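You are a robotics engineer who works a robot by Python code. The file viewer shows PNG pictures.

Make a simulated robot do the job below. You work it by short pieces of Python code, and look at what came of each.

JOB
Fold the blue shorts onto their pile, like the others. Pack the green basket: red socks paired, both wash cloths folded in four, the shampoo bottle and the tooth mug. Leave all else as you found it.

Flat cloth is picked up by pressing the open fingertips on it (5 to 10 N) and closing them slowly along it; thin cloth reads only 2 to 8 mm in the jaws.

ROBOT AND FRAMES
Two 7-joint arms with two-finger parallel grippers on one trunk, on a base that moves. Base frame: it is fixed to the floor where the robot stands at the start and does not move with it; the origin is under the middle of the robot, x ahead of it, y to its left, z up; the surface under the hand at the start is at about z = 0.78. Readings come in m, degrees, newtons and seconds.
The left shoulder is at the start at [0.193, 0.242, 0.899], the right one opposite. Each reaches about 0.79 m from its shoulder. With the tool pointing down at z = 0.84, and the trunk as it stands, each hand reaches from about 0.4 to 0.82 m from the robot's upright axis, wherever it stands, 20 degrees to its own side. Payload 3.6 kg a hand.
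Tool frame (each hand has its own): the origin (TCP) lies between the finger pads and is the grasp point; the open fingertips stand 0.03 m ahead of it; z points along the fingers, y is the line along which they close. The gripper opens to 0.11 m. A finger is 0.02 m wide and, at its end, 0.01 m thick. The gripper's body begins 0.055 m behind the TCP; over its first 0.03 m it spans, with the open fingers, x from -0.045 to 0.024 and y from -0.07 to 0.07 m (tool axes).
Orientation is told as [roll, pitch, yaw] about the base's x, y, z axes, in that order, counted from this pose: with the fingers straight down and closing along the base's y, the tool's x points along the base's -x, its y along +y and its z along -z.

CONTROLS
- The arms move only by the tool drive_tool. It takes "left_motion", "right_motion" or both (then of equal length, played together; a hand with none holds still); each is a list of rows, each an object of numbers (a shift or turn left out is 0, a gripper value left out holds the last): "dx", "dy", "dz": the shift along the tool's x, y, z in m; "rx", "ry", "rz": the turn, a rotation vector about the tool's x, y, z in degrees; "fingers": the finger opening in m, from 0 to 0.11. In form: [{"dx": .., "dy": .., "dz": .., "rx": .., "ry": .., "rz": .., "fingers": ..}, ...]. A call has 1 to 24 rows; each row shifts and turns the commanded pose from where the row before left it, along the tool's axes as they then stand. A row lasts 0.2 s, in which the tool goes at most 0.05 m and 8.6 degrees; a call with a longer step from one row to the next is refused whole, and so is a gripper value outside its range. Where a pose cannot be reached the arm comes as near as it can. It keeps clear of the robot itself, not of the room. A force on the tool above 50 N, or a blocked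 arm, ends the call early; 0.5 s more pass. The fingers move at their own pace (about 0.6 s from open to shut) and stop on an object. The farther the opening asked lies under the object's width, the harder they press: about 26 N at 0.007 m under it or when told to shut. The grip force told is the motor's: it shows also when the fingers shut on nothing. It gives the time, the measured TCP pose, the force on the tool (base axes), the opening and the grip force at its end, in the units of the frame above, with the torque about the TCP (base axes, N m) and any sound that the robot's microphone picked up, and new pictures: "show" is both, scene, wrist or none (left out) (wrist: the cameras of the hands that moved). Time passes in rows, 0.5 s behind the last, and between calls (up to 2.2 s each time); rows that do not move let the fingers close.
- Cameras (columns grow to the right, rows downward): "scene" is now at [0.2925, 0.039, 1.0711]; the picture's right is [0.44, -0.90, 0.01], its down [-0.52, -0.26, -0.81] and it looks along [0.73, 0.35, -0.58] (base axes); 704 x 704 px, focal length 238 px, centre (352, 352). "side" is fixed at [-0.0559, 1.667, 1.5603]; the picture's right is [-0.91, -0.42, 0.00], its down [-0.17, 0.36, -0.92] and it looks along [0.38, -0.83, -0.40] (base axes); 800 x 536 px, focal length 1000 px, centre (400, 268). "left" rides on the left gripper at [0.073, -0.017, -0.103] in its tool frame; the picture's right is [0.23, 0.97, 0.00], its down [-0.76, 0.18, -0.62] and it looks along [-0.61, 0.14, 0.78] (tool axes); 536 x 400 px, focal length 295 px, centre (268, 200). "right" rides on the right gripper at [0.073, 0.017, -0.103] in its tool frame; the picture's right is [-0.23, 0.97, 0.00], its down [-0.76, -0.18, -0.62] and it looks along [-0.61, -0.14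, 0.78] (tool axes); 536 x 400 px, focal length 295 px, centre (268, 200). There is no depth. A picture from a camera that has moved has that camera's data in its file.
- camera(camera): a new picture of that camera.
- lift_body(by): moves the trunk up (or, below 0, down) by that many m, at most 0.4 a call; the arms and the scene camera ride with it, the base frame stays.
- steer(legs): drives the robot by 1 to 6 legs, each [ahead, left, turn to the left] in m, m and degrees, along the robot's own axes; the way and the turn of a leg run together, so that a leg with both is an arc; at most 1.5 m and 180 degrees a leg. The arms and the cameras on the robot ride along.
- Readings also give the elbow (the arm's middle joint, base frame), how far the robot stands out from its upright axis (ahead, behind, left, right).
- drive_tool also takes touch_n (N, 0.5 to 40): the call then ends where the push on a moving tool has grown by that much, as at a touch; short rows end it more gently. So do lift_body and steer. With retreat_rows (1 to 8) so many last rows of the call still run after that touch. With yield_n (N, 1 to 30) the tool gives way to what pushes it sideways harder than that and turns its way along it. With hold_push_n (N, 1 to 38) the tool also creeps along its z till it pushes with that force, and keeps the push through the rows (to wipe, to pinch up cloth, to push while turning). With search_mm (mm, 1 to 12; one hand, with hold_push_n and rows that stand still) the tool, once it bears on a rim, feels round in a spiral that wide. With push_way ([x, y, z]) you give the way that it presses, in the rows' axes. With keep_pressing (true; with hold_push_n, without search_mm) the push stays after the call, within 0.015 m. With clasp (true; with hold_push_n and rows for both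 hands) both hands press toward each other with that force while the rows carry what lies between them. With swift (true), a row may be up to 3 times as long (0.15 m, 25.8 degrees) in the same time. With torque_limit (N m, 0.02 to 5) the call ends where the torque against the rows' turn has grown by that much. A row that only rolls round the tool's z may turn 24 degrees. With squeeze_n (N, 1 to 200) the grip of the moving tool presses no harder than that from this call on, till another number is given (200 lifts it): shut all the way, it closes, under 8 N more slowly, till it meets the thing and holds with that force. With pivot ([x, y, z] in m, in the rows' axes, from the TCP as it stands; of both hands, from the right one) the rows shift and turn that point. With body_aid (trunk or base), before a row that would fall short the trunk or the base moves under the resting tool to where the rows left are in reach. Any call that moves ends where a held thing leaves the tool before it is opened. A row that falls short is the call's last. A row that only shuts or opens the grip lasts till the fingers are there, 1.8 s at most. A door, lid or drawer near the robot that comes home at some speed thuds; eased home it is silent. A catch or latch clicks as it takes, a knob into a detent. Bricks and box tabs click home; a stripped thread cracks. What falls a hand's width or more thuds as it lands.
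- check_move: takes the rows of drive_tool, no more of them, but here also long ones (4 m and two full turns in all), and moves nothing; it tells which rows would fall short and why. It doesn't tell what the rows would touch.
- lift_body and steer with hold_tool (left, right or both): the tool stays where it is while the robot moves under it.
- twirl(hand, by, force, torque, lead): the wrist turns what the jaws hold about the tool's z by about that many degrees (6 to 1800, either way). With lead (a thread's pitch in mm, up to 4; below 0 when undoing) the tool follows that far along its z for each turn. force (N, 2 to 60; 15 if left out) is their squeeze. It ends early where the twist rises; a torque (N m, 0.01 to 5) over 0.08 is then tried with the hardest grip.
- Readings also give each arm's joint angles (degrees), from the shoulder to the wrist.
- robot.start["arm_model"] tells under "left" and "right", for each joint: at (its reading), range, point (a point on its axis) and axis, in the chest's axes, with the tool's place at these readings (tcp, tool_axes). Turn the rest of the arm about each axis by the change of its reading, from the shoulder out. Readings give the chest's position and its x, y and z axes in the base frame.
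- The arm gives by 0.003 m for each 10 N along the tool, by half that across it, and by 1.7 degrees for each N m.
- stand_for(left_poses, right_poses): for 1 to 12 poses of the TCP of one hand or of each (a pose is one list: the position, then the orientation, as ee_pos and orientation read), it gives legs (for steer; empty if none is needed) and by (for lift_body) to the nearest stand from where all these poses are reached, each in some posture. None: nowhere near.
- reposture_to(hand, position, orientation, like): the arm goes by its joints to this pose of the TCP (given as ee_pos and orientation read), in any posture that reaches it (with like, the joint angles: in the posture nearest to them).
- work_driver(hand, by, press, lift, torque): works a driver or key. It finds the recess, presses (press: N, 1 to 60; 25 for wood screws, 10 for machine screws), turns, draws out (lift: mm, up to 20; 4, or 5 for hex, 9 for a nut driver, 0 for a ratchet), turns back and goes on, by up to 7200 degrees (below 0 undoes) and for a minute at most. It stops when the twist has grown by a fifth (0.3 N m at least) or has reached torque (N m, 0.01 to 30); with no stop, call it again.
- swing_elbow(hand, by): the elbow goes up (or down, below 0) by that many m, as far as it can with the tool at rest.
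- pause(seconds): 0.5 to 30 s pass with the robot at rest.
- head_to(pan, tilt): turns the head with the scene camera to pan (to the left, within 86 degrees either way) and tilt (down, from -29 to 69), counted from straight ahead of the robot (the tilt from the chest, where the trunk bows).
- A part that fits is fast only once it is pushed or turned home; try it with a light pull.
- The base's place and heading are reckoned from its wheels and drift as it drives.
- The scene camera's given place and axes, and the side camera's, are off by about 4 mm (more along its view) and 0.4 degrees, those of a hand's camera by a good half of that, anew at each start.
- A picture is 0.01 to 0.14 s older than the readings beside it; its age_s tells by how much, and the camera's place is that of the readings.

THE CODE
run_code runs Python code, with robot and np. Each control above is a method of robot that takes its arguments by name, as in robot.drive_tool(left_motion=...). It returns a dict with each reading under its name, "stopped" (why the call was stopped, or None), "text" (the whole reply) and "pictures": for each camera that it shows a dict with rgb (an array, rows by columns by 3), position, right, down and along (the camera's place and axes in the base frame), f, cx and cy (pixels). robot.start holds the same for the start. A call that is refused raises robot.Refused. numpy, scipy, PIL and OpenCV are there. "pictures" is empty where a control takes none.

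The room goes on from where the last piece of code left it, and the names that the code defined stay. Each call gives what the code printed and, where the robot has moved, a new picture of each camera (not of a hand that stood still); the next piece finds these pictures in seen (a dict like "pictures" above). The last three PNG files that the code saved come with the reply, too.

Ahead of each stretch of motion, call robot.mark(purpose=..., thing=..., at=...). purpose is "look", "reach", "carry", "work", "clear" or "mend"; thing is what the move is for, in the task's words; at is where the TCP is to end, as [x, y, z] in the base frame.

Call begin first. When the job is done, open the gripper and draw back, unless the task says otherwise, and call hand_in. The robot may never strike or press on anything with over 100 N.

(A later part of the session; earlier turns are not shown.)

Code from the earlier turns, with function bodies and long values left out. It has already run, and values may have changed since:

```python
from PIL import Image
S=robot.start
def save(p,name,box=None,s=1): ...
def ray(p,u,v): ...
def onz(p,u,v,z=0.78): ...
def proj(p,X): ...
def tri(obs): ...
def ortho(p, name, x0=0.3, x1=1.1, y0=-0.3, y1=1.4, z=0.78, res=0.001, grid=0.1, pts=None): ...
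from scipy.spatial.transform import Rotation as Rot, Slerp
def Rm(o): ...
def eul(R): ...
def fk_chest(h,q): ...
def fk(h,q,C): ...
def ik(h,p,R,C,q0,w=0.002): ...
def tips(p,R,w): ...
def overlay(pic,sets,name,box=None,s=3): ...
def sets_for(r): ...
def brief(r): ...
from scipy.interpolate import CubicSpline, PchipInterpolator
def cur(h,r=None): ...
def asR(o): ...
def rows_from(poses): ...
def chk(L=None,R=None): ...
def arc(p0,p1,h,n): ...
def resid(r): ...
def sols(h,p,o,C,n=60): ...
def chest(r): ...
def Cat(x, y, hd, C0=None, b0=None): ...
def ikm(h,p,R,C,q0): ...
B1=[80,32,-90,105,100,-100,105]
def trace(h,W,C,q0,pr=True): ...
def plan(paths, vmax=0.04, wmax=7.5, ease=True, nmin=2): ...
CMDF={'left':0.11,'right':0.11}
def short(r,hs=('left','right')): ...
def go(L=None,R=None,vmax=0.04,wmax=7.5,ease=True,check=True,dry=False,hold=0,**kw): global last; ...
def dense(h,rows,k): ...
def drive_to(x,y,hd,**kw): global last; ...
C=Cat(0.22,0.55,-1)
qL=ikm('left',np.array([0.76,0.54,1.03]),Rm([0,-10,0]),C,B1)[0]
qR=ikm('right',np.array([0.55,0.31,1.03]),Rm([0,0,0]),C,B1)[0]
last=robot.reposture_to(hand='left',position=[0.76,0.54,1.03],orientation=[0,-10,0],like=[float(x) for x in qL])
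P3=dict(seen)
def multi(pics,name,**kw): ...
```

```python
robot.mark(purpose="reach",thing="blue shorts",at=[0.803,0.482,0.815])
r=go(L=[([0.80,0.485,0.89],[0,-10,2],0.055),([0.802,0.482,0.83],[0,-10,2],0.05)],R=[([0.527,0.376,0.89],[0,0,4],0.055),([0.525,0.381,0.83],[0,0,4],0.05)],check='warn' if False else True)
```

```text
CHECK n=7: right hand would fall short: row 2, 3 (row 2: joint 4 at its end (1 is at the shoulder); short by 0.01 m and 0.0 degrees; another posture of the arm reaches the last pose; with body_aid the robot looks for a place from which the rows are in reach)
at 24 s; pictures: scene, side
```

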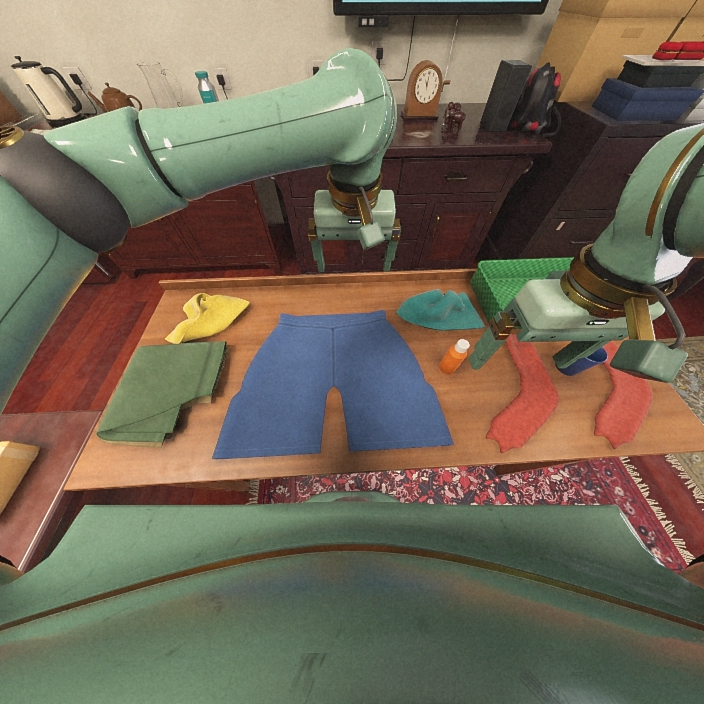

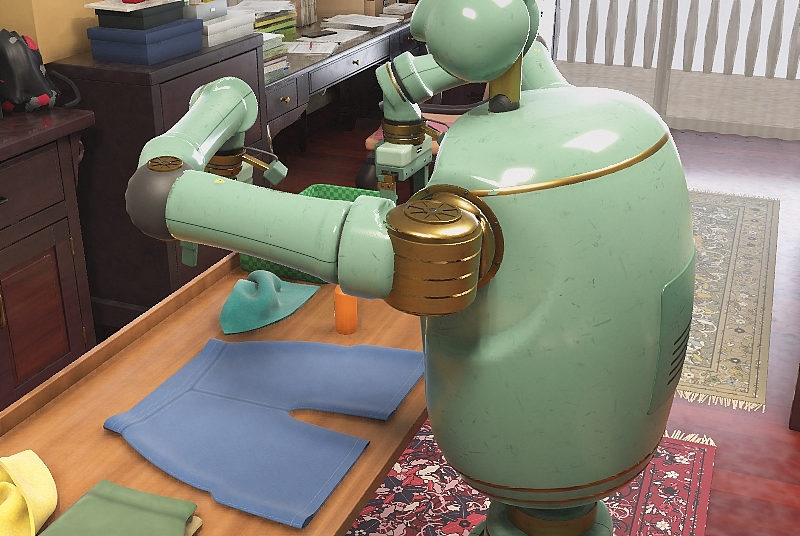

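```python
r=go(L=[([0.80,0.485,0.89],[0,-10,2],0.055),([0.802,0.482,0.83],[0,-10,2],0.05)],R=[([0.548,0.376,0.89],[0,0,4],0.055),([0.527,0.381,0.83],[0,0,4],0.05)])
def press(hs,n=7,rows=5,**kw):
    global last
    last=robot.drive_tool(**{h+'_motion':[{'dz':0.0}]*rows for h in hs},hold_push_n=n,**kw);short(last,hs);return last
if r: r=press(['left','right'],7,7)
```

```text
t=26.2 stop=None 
  left p=[0.8009, 0.4819, 0.8303] o=[0.3, -10.0, 1.7] F=[0.0, 0.1, 0.1] w=0.0500 gf=0.1 q=[83, -9, -90, 49, 93, -91, 90]
  right p=[0.5279, 0.3806, 0.8293] o=[0.1, -0.1, 4.0] F=[0.0, 0.2, 0.1] w=0.0500 gf=0.1 q=[87, 45, -110, 137, 89, -93, 120]
t=28.0 stop=None 
  left p=[0.8038, 0.4824, 0.8152] o=[0.3, -10.1, 1.7] F=[-0.8, 0.4, 5.5] w=0.0500 gf=0.1 q=[81, -10, -90, 45, 91, -89, 87]
  right p=[0.5273, 0.381, 0.8148] o=[0.1, -0.1, 4.1] F=[-0.4, 0.0, 1.0] w=0.0500 gf=0.0 q=[85, 44, -111, 135, 86, -92, 119]
at 28 s; pictures: scene, right, left, side
```

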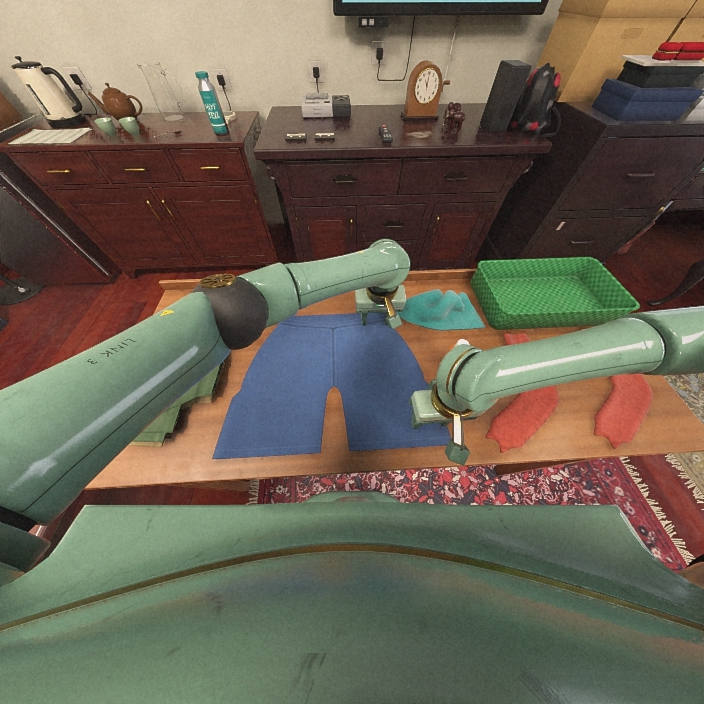

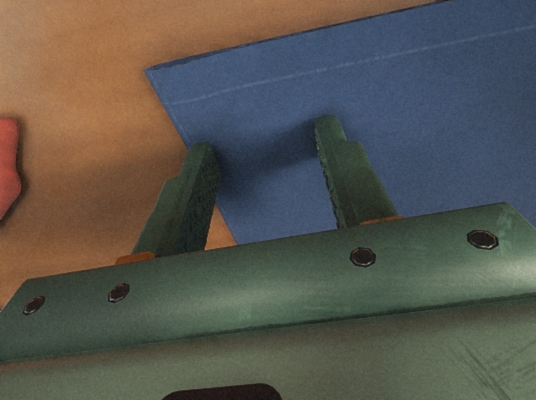

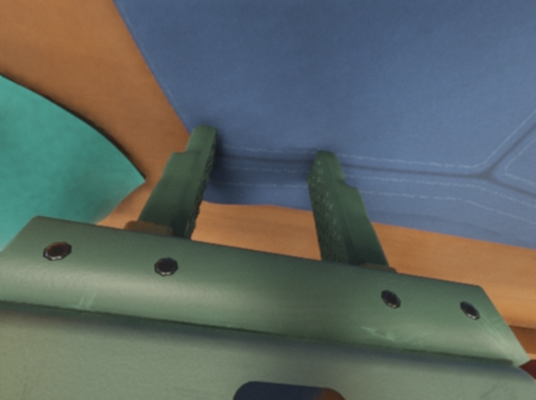

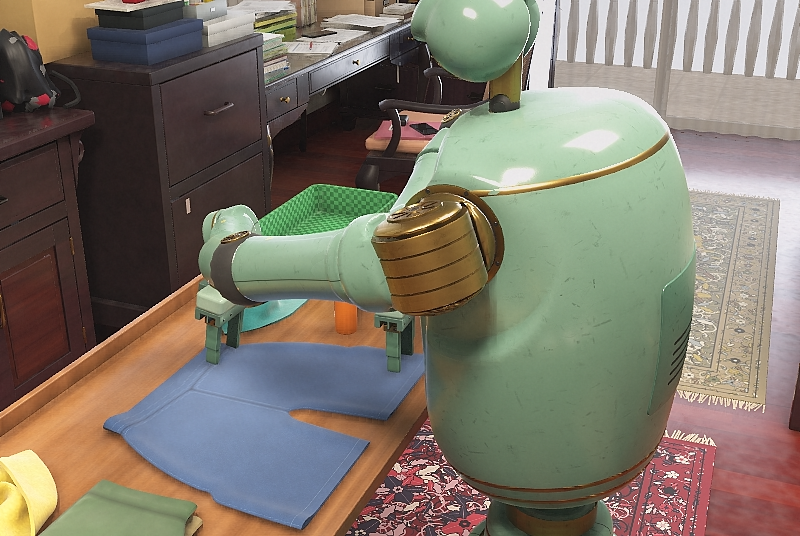

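```python
def pinch(spec,n=7,pre=3,step=0.006):
    # spec: {hand: shift along tool y during closing}
    global last
    k=max(int(np.ceil(CMDF[h]/step)) for h in spec);kw={}
    for h,sh in spec.items():
        ws=np.linspace(CMDF[h],0,k+1)[1:]
        kw[h+'_motion']=[{'dz':0.0}]*pre+[{'dy':float(sh/k),'fingers':float(w)} for w in ws]+[{'dz':0.0}]*2
    last=robot.drive_tool(**kw,hold_push_n=n)
    for h in spec: CMDF[h]=0.0
    short(last,list(spec));return last
robot.mark(purpose="work",thing="blue shorts",at=[0.803,0.492,0.813])
r=pinch({'left':0.01,'right':0.01})
```

```text
t=31.0 stop=None 
  left p=[0.8033, 0.4902, 0.8152] o=[-0.1, -9.8, 2.1] F=[-1.4, -2.4, 6.9] w=0.0079 gf=12.0 q=[81, -8, -90, 48, 92, -89, 88]
  right p=[0.5267, 0.3908, 0.8142] o=[-0.1, -0.5, 4.2] F=[1.5, -1.6, 6.1] w=0.0065 gf=5.2 q=[84, 42, -111, 135, 86, -92, 121]
at 31 s; pictures: scene, right, left, side
```

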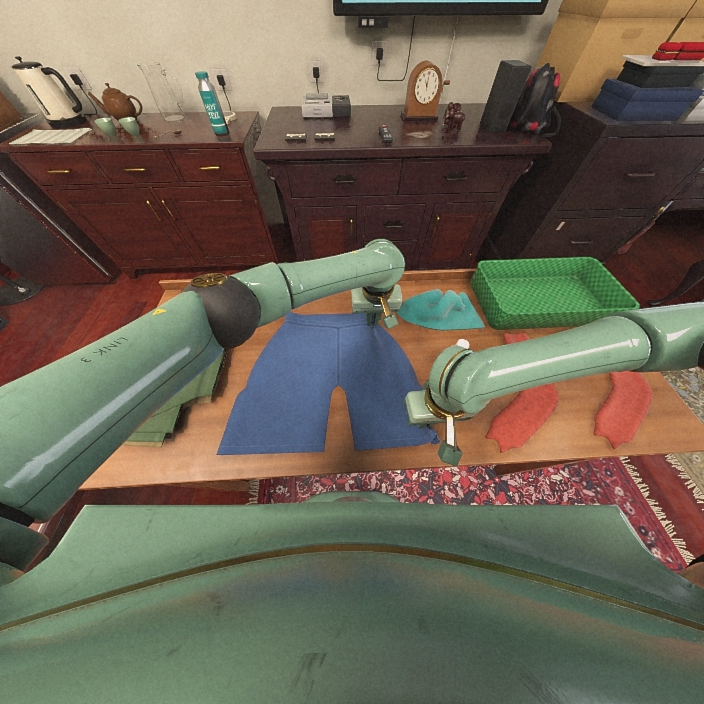

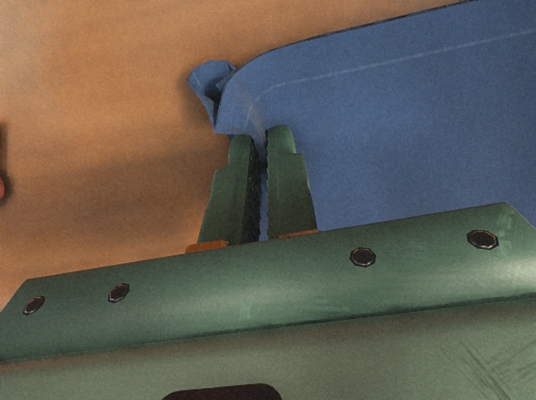

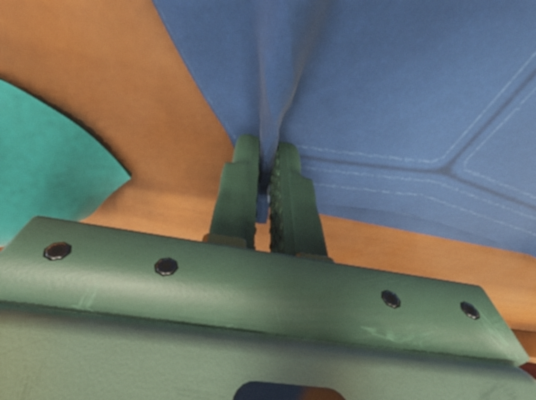

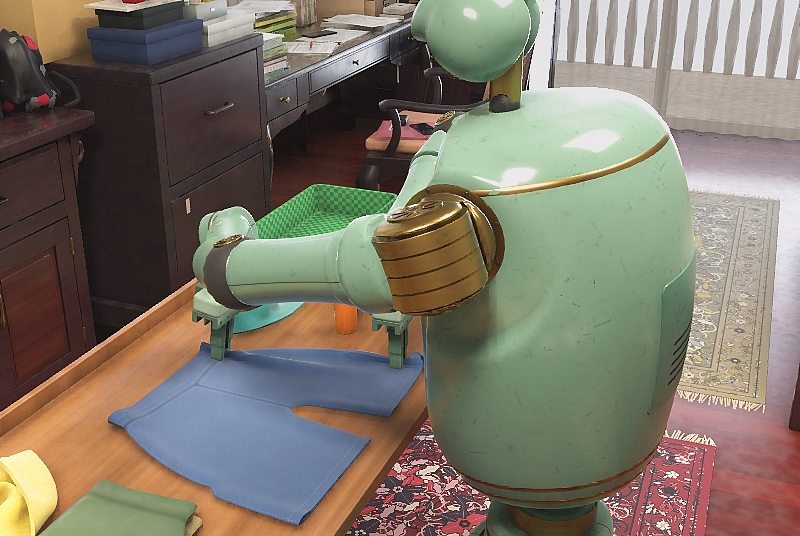

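```python
P4=dict(seen)
print([onz(P4['scene'],u,v,0.785).round(3) for u,v in [(339,329),(339,386),(218,454),(287,314),(326,452)]])
def tipw(tip,o,f=None):
    R=Rm(o);return (np.array(tip,float)-0.03*R[:,2],o,f)
robot.mark(purpose="work",thing="blue shorts",at=[0.80,0.60,0.90])
L=[tipw([0.808,0.497,0.815],[-3,-10,2]),tipw([0.807,0.53,0.855],[-10,-10,2]),tipw([0.806,0.59,0.872],[-18,-10,2])]
R=[tipw([0.531,0.405,0.845],[-2,0,4]),tipw([0.535,0.465,0.92],[-6,0,3]),tipw([0.532,0.57,0.955],[-12,0,2])]
r=go(L=L,R=R,vmax=0.028)
```

```text
[array([0.781, 0.575, 0.785]), array([0.613, 0.573, 0.785]), array([0.467, 0.814, 0.785]), array([0.836, 0.724, 0.785]), array([0.468, 0.597, 0.785])]
t=33.6 stop=None 
  left p=[0.8016, 0.6012, 0.8975] o=[-17.6, -9.9, 2.0] F=[-0.3, 1.4, -0.1] w=0.0079 gf=11.1 q=[82, 24, -78, 84, 98, -86, 84]
  right p=[0.5333, 0.5759, 0.982] o=[-11.9, 0.2, 1.9] F=[0.3, 0.0, -0.7] w=0.0054 gf=3.0 q=[116, -3, -100, 112, 138, -103, 140]
at 34 s; pictures: scene, right, left, side
```

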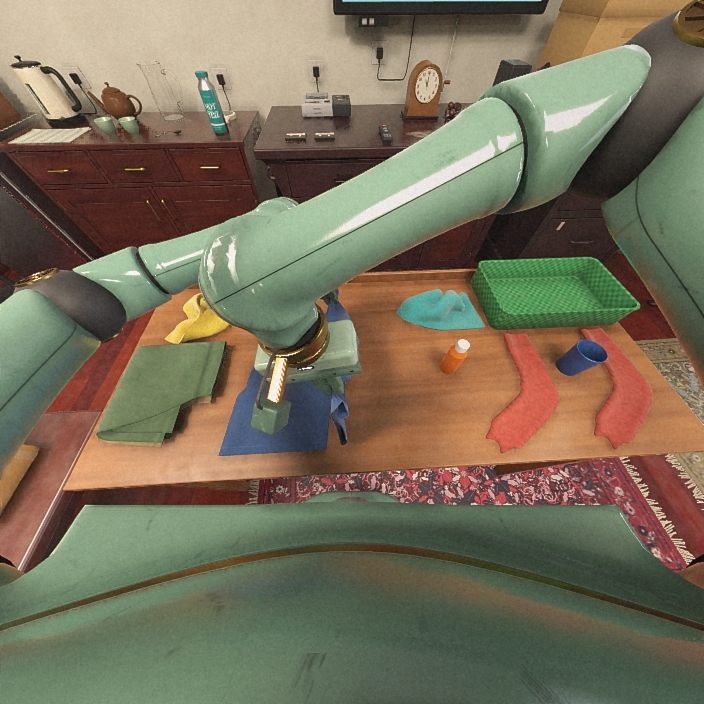

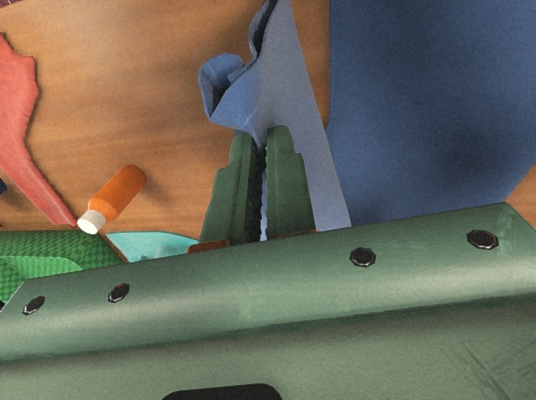

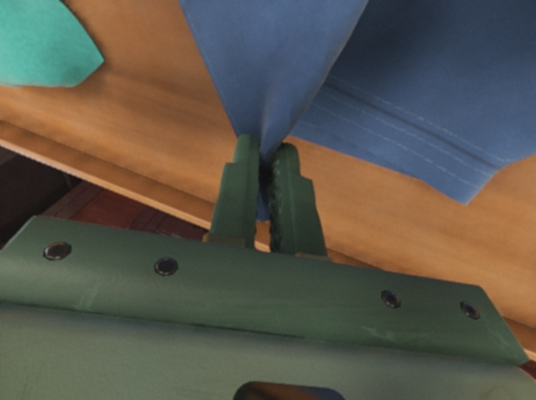

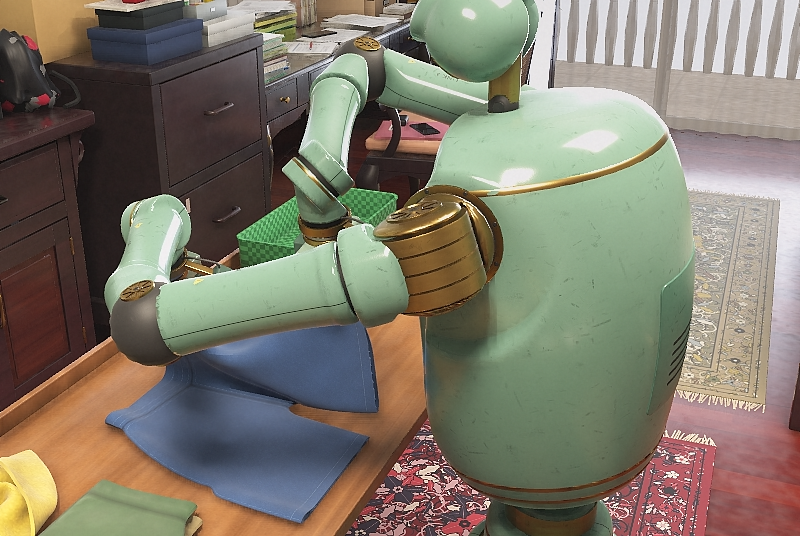

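```python
robot.mark(purpose="work",thing="blue shorts",at=[0.80,0.60,0.90])
last=robot.drive_tool(left_motion=[{'fingers':0.0}],right_motion=[{'fingers':0.0}]);short(last)
r=drive_to(0.225,0.71,-0.6,hold_tool='both')
```

```text
t=33.9 stop=None 
  left p=[0.8013, 0.6011, 0.8975] o=[-17.6, -9.9, 2.1] F=[-0.3, 1.3, -0.1] w=0.0079 gf=11.6 q=[82, 24, -78, 84, 98, -86, 84]
  right p=[0.5333, 0.5757, 0.9822] o=[-11.8, 0.2, 1.9] F=[0.3, 0.1, -0.6] w=0.0054 gf=2.9 q=[116, -3, -100, 112, 138, -103, 140]
t=35.6 stop=None 
  left p=[0.8011, 0.6003, 0.8978] o=[-17.5, -9.9, 2.0] F=[-0.3, 1.2, -0.3] w=0.0079 gf=11.1 q=[83, 18, -79, 80, 97, -86, 87]
  right p=[0.5331, 0.5755, 0.9824] o=[-11.8, 0.1, 1.9] F=[0.3, 0.1, -0.6] w=0.0054 gf=2.5 q=[117, 5, -101, 120, 136, -102, 140]
  base [0.2246, 0.5927, -0.6]
at 36 s; pictures: scene, side
```

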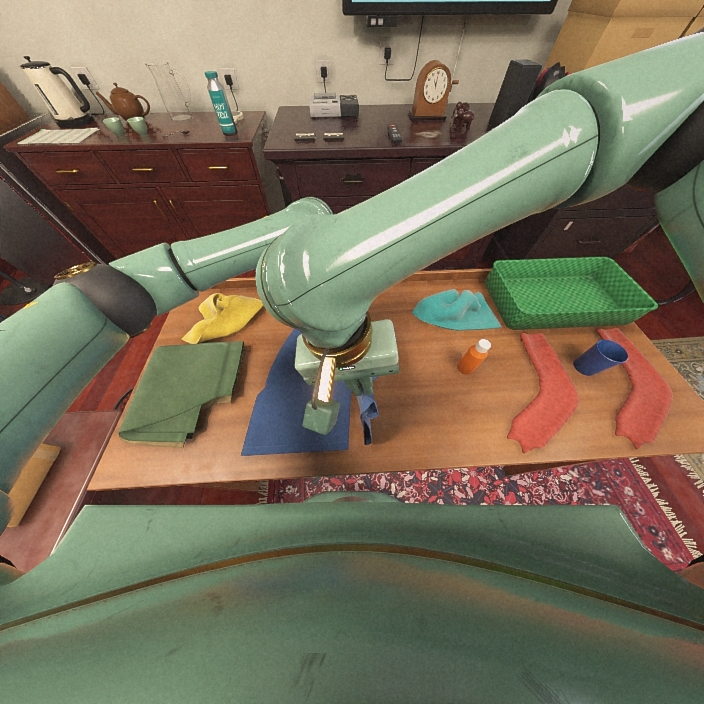

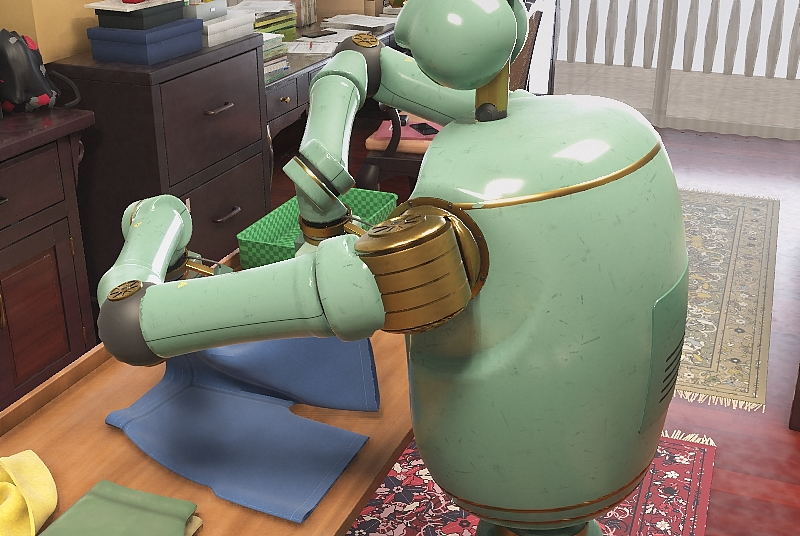

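```python
print(last['text']); print([k for k in last.keys()])
```

```text
time_s: 35.6
left_ee_pos: [0.8011, 0.6003, 0.8978]
left_orientation: [-17.5, -9.9, 2.0]
left_force: [-0.3, 1.2, -0.3]
left_torque: [-0.15, 0.0, -0.03]
left_grip_width: 0.0079
left_finger_force: 11.1
left_joint angles: [82.7, 17.7, -79.1, 80.1, 97.0, -85.8, 86.6]
left_elbow: [0.6039, 0.8959, 1.068]
right_ee_pos: [0.5331, 0.5755, 0.9824]
right_orientation: [-11.8, 0.1, 1.9]
right_force: [0.3, 0.1, -0.6]
right_torque: [-0.05, 0.02, 0.01]
right_grip_width: 0.0054
right_finger_force: 2.5
right_joint angles: [117.3, 5.1, -101.4, 120.1, 135.9, -101.7, 140.0]
right_elbow: [0.6039, 0.3459, 1.241]
trunk travel left (down, up): [-0.27, 0.493]
robot x, y, heading: [0.2246, 0.5927, -0.6]
stands out: [0.61, 0.32, 0.38, 0.31]
chest position: [0.2873, 0.59, 1.163]
chest axes: [[0.9843, -0.0119, -0.176], [0.0122, 0.9999, 0.0004], [0.176, -0.0026, 0.9844]]
head pan, tilt: [-0.1, 58.0]
cut short: leg 1
['stopped', 'text', 'time_s', 'left_ee_pos', 'left_orientation', 'left_force', 'left_torque', 'left_grip_width', 'left_finger_force', 'left_joint angles', 'left_elbow', 'right_ee_pos', 'right_orientation', 'right_force', 'right_torque', 'right_grip_width', 'right_finger_force', 'right_joint angles', 'right_elbow', 'trunk travel left (down, up)', 'robot x, y, heading', 'stands out', 'chest position', 'chest axes', 'head pan, tilt', 'cut short', 'pictures']
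at 36 s; pictures: none, as the robot has not moved
```

```python
def short(r,hs=('left','right')):
    s='t=%.1f stop=%s '%(r['time_s'],r['stopped'])
    for h in hs: s+='\n  %s p=%s o=%s F=%s w=%.4f gf=%s q=%s'%(h,r[h+'_ee_pos'],r[h+'_orientation'],r[h+'_force'],r[h+'_grip_width'],r[h+'_finger_force'],np.round(r[h+'_joint angles']).astype(int).tolist())
    print(s)
    for l in r['text'].split('\n'):
        if l.split(':')[0] not in S: print('  >>',l)
L2=[tipw([0.806,0.635,0.855],[-28,-10,2]),tipw([0.806,0.665,0.805],[-35,-10,2])]
R2=[tipw([0.528,0.68,0.915],[-18,0,1]),tipw([0.522,0.745,0.805],[-25,0,0])]
go(L=L2,R=R2,dry=True)
r=drive_to(0.225,0.71,-0.6,hold_tool='both')
go(L=L2,R=R2,dry=True)
```

```text
CHECK n=8: right hand would fall short: row 5, 6, 7, 8 (row 5: joint 2 at its end (1 is at the shoulder); short by 0.007 m and 1.0 degrees; no clear posture reaches the last pose from here; it does with the base 0.071 m ahead and 0.071 to the left; it does with the tool turned by [21.0, 19.0, -9.0] degrees about the base axes; with body_aid the robot looks for a place from which the rows are in reach)
t=37.9 stop=None 
  left p=[0.8009, 0.5999, 0.8982] o=[-17.5, -9.9, 2.0] F=[-0.3, 1.0, 0.0] w=0.0079 gf=11.0 q=[83, 17, -79, 79, 97, -86, 87]
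  right p=[0.5333, 0.5748, 0.9821] o=[-11.8, 0.1, 1.9] F=[0.2, 0.1, -0.5] w=0.0054 gf=3.0 q=[117, 6, -102, 121, 136, -102, 140]
  >> cut short: leg 1
  base [0.2212, 0.5962, -0.7]
CHECK n=8: right hand would fall short: row 6, 7, 8 (row 6: joint 2 at its end (1 is at the shoulder); short by 0.035 m and 2.0 degrees; no clear posture reaches the last pose from here; it does with the base 0.071 m ahead and 0.071 to the left; it does with the tool turned by [15.0, 0.0, 0.0] degrees about the base axes; with body_aid the robot looks for a place from which the rows are in reach)
at 38 s; pictures: scene, side
```

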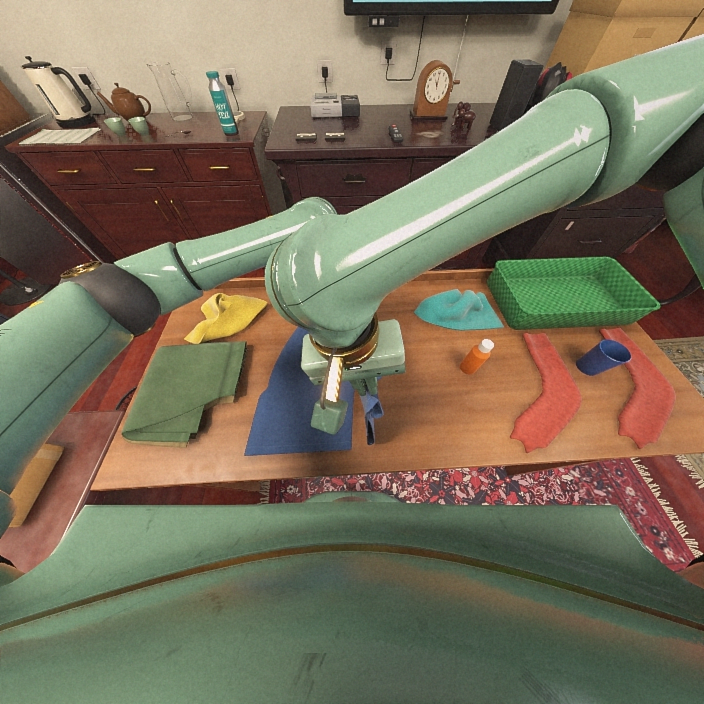

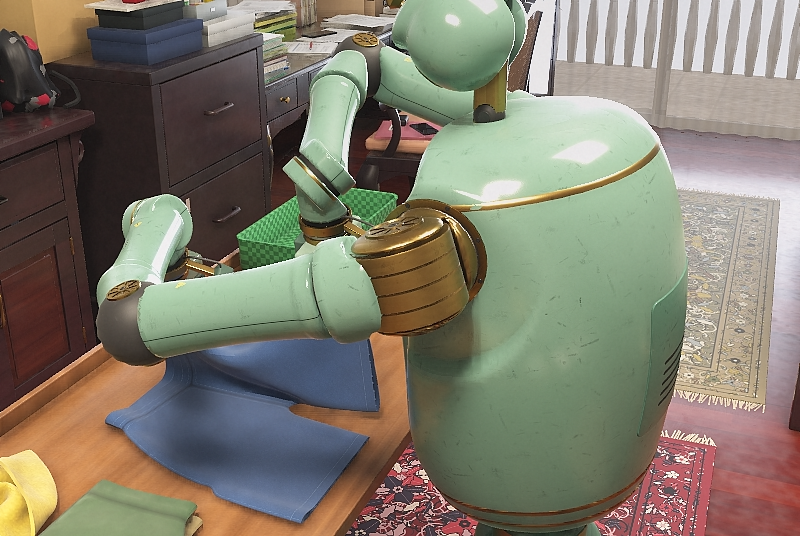

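```python
robot.mark(purpose="work",thing="blue shorts",at=[0.522,0.748,0.835])
L2=[tipw([0.806,0.635,0.858],[-28,-10,2]),tipw([0.806,0.668,0.808],[-38,-10,2])]
for ro in (-12,-8,-4):
    R2=[tipw([0.528,0.68,0.915],[-11,0,1]),tipw([0.522,0.747,0.808],[ro,0,0])]
    r=go(L=L2,R=R2,vmax=0.028)
    if r: break
```

```text
t=40.5 stop=None 
  left p=[0.8007, 0.6872, 0.8312] o=[-38.2, -10.1, 2.1] F=[-0.6, 2.4, 0.1] w=0.0079 gf=11.4 q=[64, 32, -66, 80, 102, -65, 51]
  right p=[0.5238, 0.7531, 0.8369] o=[-11.9, 0.1, -0.1] F=[0.3, 0.0, 0.0] w=0.0054 gf=2.9 q=[70, -24, -92, 76, 111, -132, 148]
  >> left joints allow a turn about the tool's z of: [220.0, -120.0]
  >> right joints allow a turn about the tool's z of: [0.0, 0.0]
at 40 s; pictures: scene, right, left, side
```

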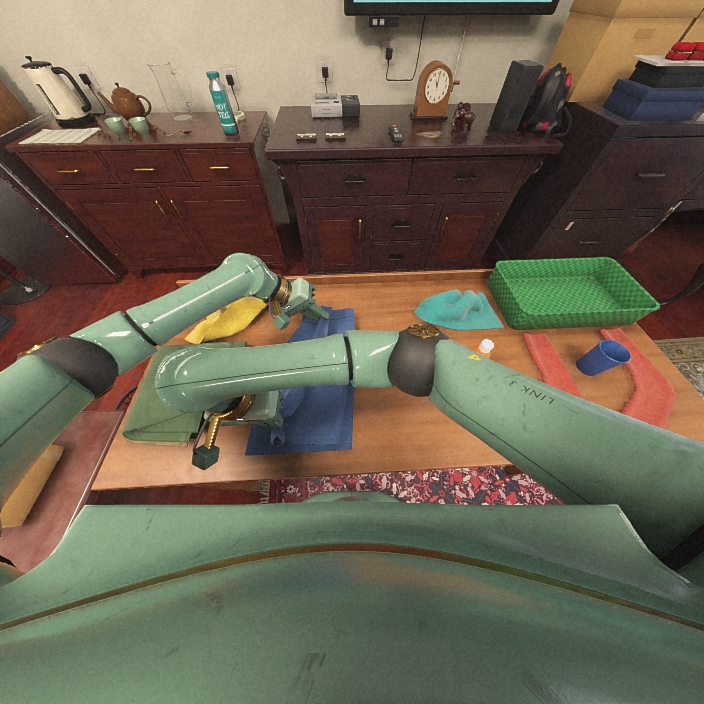

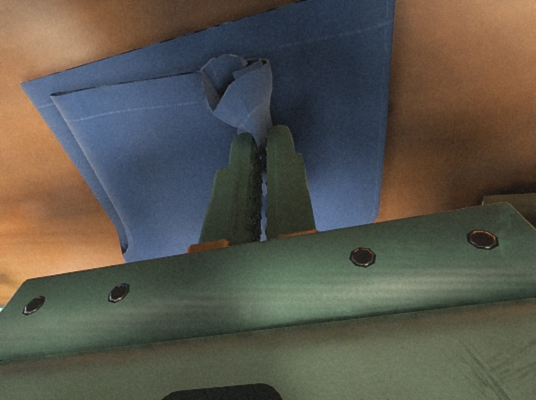

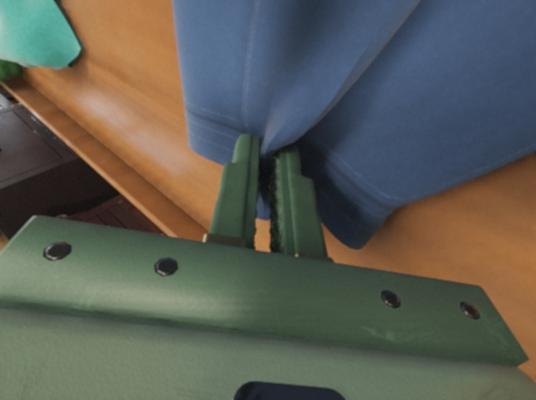

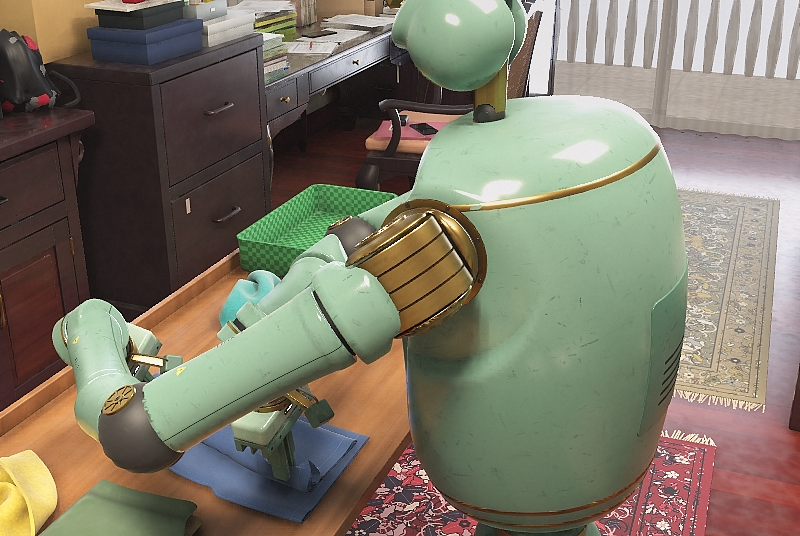

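```python
P5=dict(seen)
multi([P5['scene'],P5['right'],P5['left']],'a.png',x0=0.42,x1=0.92,y0=0.52,y1=0.87,res=0.0007,grid=0.05,z=0.787)
save(P5['side'],'b.png',(150,380,400,536),5)
```

```text
at 40 s; pictures: a.png, b.png
```

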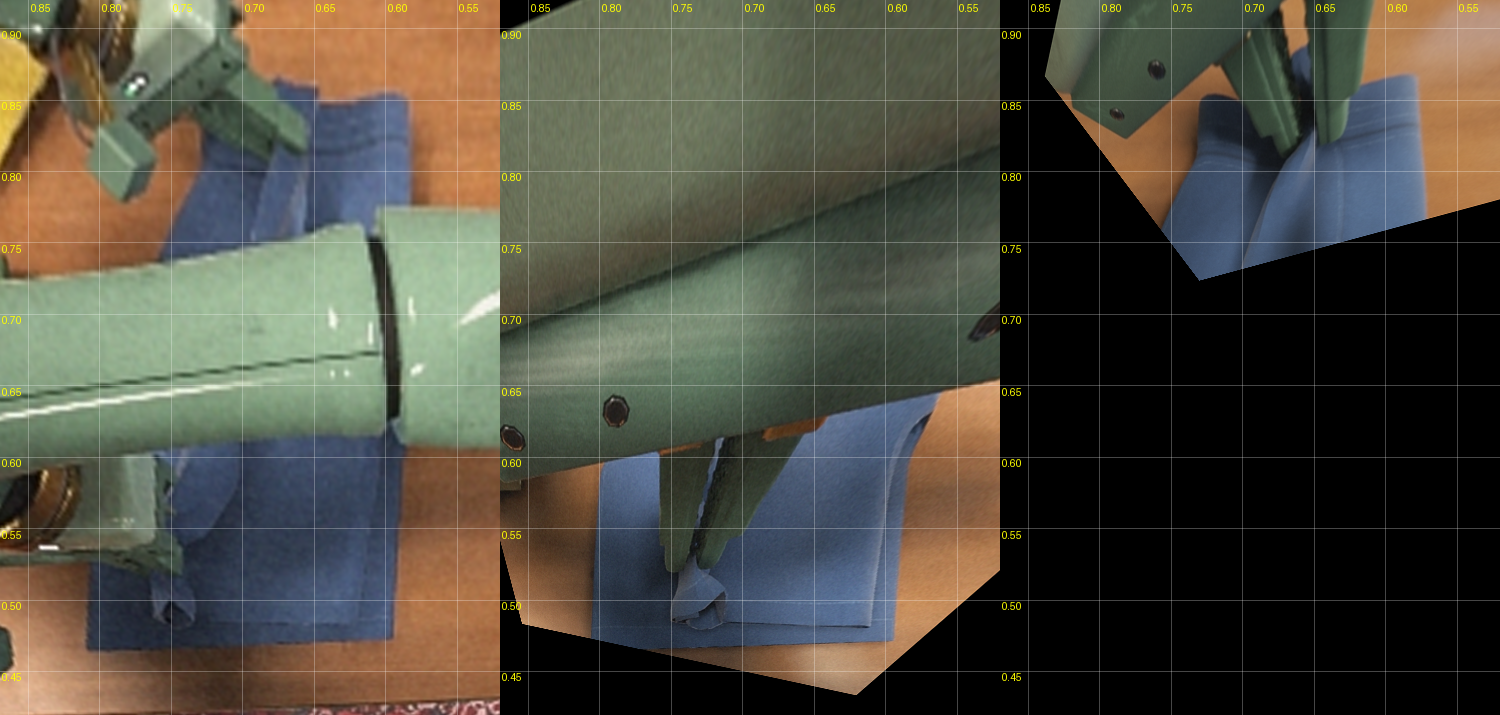

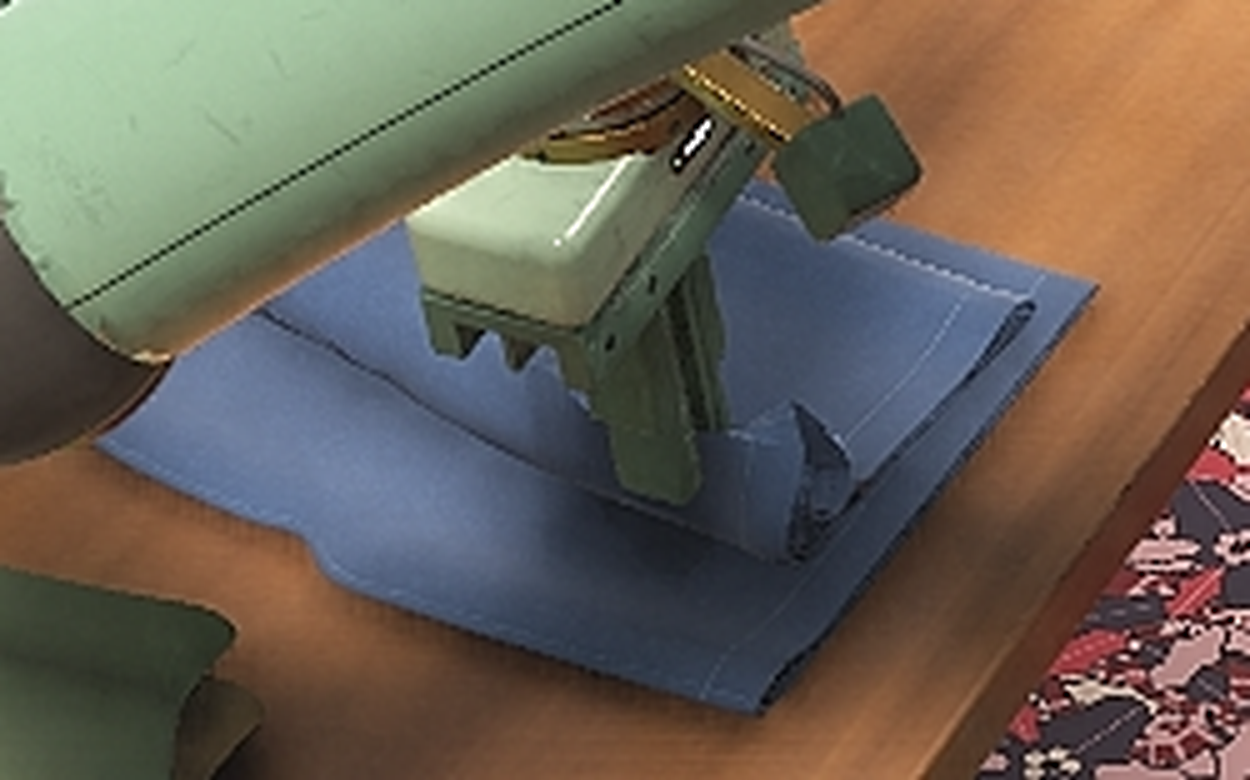

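```python
robot.mark(purpose="clear",thing="blue shorts",at=[0.52,0.79,0.89])
L=[tipw([0.803,0.668,0.806],[-38,-10,2],0.0),tipw([0.803,0.675,0.81],[-38,-10,2],0.035),tipw([0.803,0.72,0.825],[-32,-8,2],0.04),tipw([0.79,0.75,0.87],[-20,-5,2],0.05)]
R=[tipw([0.511,0.742,0.806],[-11,0,0],0.0),tipw([0.511,0.752,0.81],[-7,0,0],0.035),tipw([0.515,0.795,0.82],[6,0,0],0.04),tipw([0.53,0.80,0.87],[10,0,0],0.05)]
# give the fingers time: build rows by hand
def seq(segs,**kw):
    # segs: list of (n_rows, {hand:(pos,ori,fingers)}); linear in each; fingers set at the first row of a segment unless ramp
    global last
    hs=list(segs[0][1]);poses={h:[(*cur(h),None)] for h in hs};fend={h:CMDF[h] for h in hs}
    for n,T in segs:
        for h in hs:
            p0,Ra,_=poses[h][-1];w=T[h];p1=np.array(w[0],float) if w[0] is not None else p0;Rb=asR(w[1]) if w[1] is not None else Ra
            f=w[2] if len(w)>2 else None;sl=Slerp([0,1],Rot.from_matrix([Ra,Rb]))
            for i in range(1,n+1):
                fi=None
                if f is not None and abs(f-fend[h])>1e-6: fi=fend[h]+(f-fend[h])*i/n
                poses[h].append((p0+(p1-p0)*i/n,sl(i/n).as_matrix(),fi))
            if f is not None: fend[h]=f
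    rows={h+'_motion':rows_from(poses[h]) for h in hs}
    t=robot.check_move(**rows)['text']
    force=kw.pop('force',False);dry=kw.pop('dry',False)
    if 'fall short' in t or dry:
        print('CHECK',t)
        if not force or dry: return None
    last=robot.drive_tool(**rows,**kw);CMDF.update(fend);short(last,hs);return last
r=seq([(n,{'left':l,'right':rr}) for n,l,rr in zip((2,3,3,3),L,R)])
```

```text
t=43.8 stop=None 
  left p=[0.7873, 0.759, 0.8978] o=[-19.9, -4.9, 1.9] F=[0.1, 1.2, 0.0] w=0.0500 gf=0.1 q=[79, 40, -73, 89, 109, -88, 73]
  right p=[0.5278, 0.796, 0.8999] o=[9.8, -0.1, -0.1] F=[-0.4, 0.1, -0.2] w=0.0504 gf=0.1 q=[68, -20, -80, 88, 98, -122, 141]
  >> left joints allow a turn about the tool's z of: [250.0, -100.0]
  >> right joints allow a turn about the tool's z of: [30.0, -220.0]
at 44 s; pictures: scene, right, left, side
```

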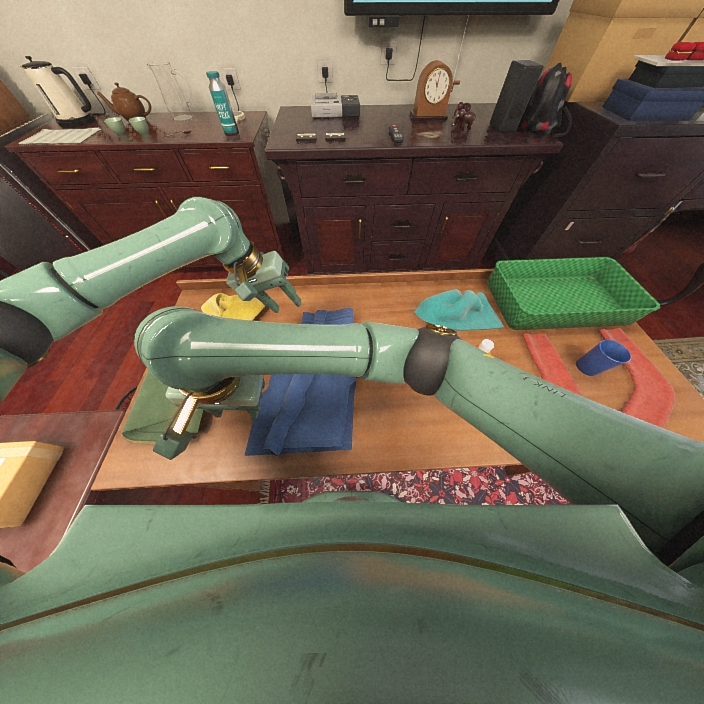

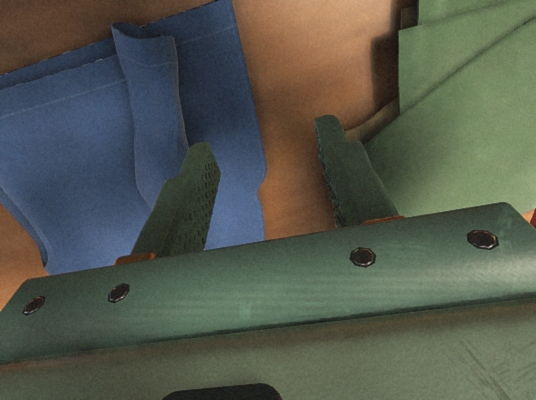

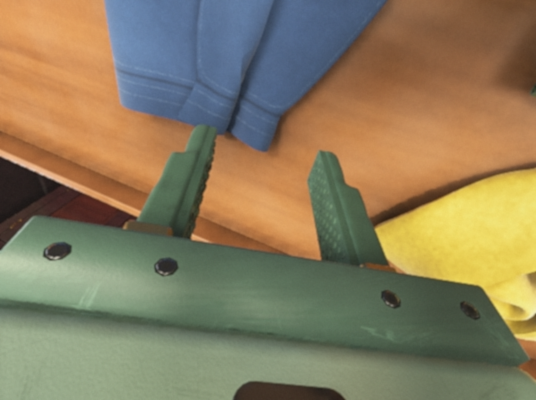

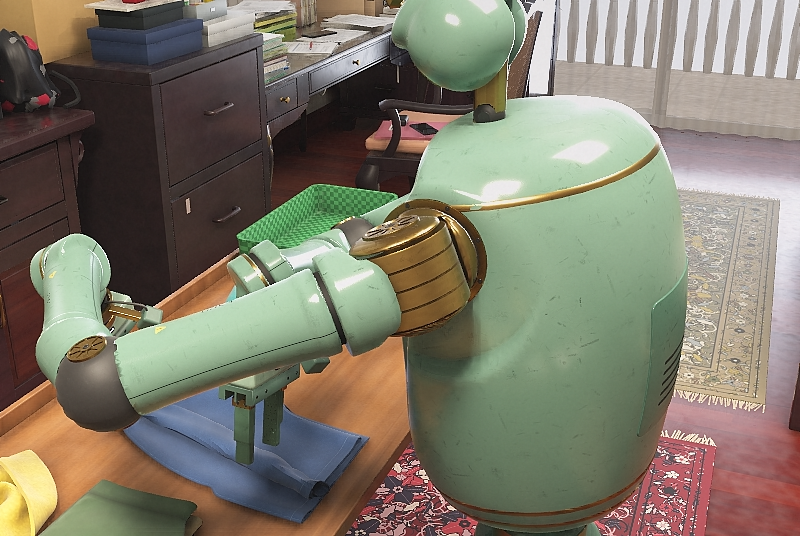

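```python
P6=dict(seen)
multi([P6['scene'],P6['right'],P6['left']],'a.png',x0=0.42,x1=0.92,y0=0.52,y1=0.87,res=0.0007,grid=0.05,z=0.793)
save(P6['side'],'b.png',(110,370,400,536),5)
save(P6['right'],'c.png',(0,0,300,280),3.5)
```

```text
at 44 s; pictures: a.png, b.png, c.png
```

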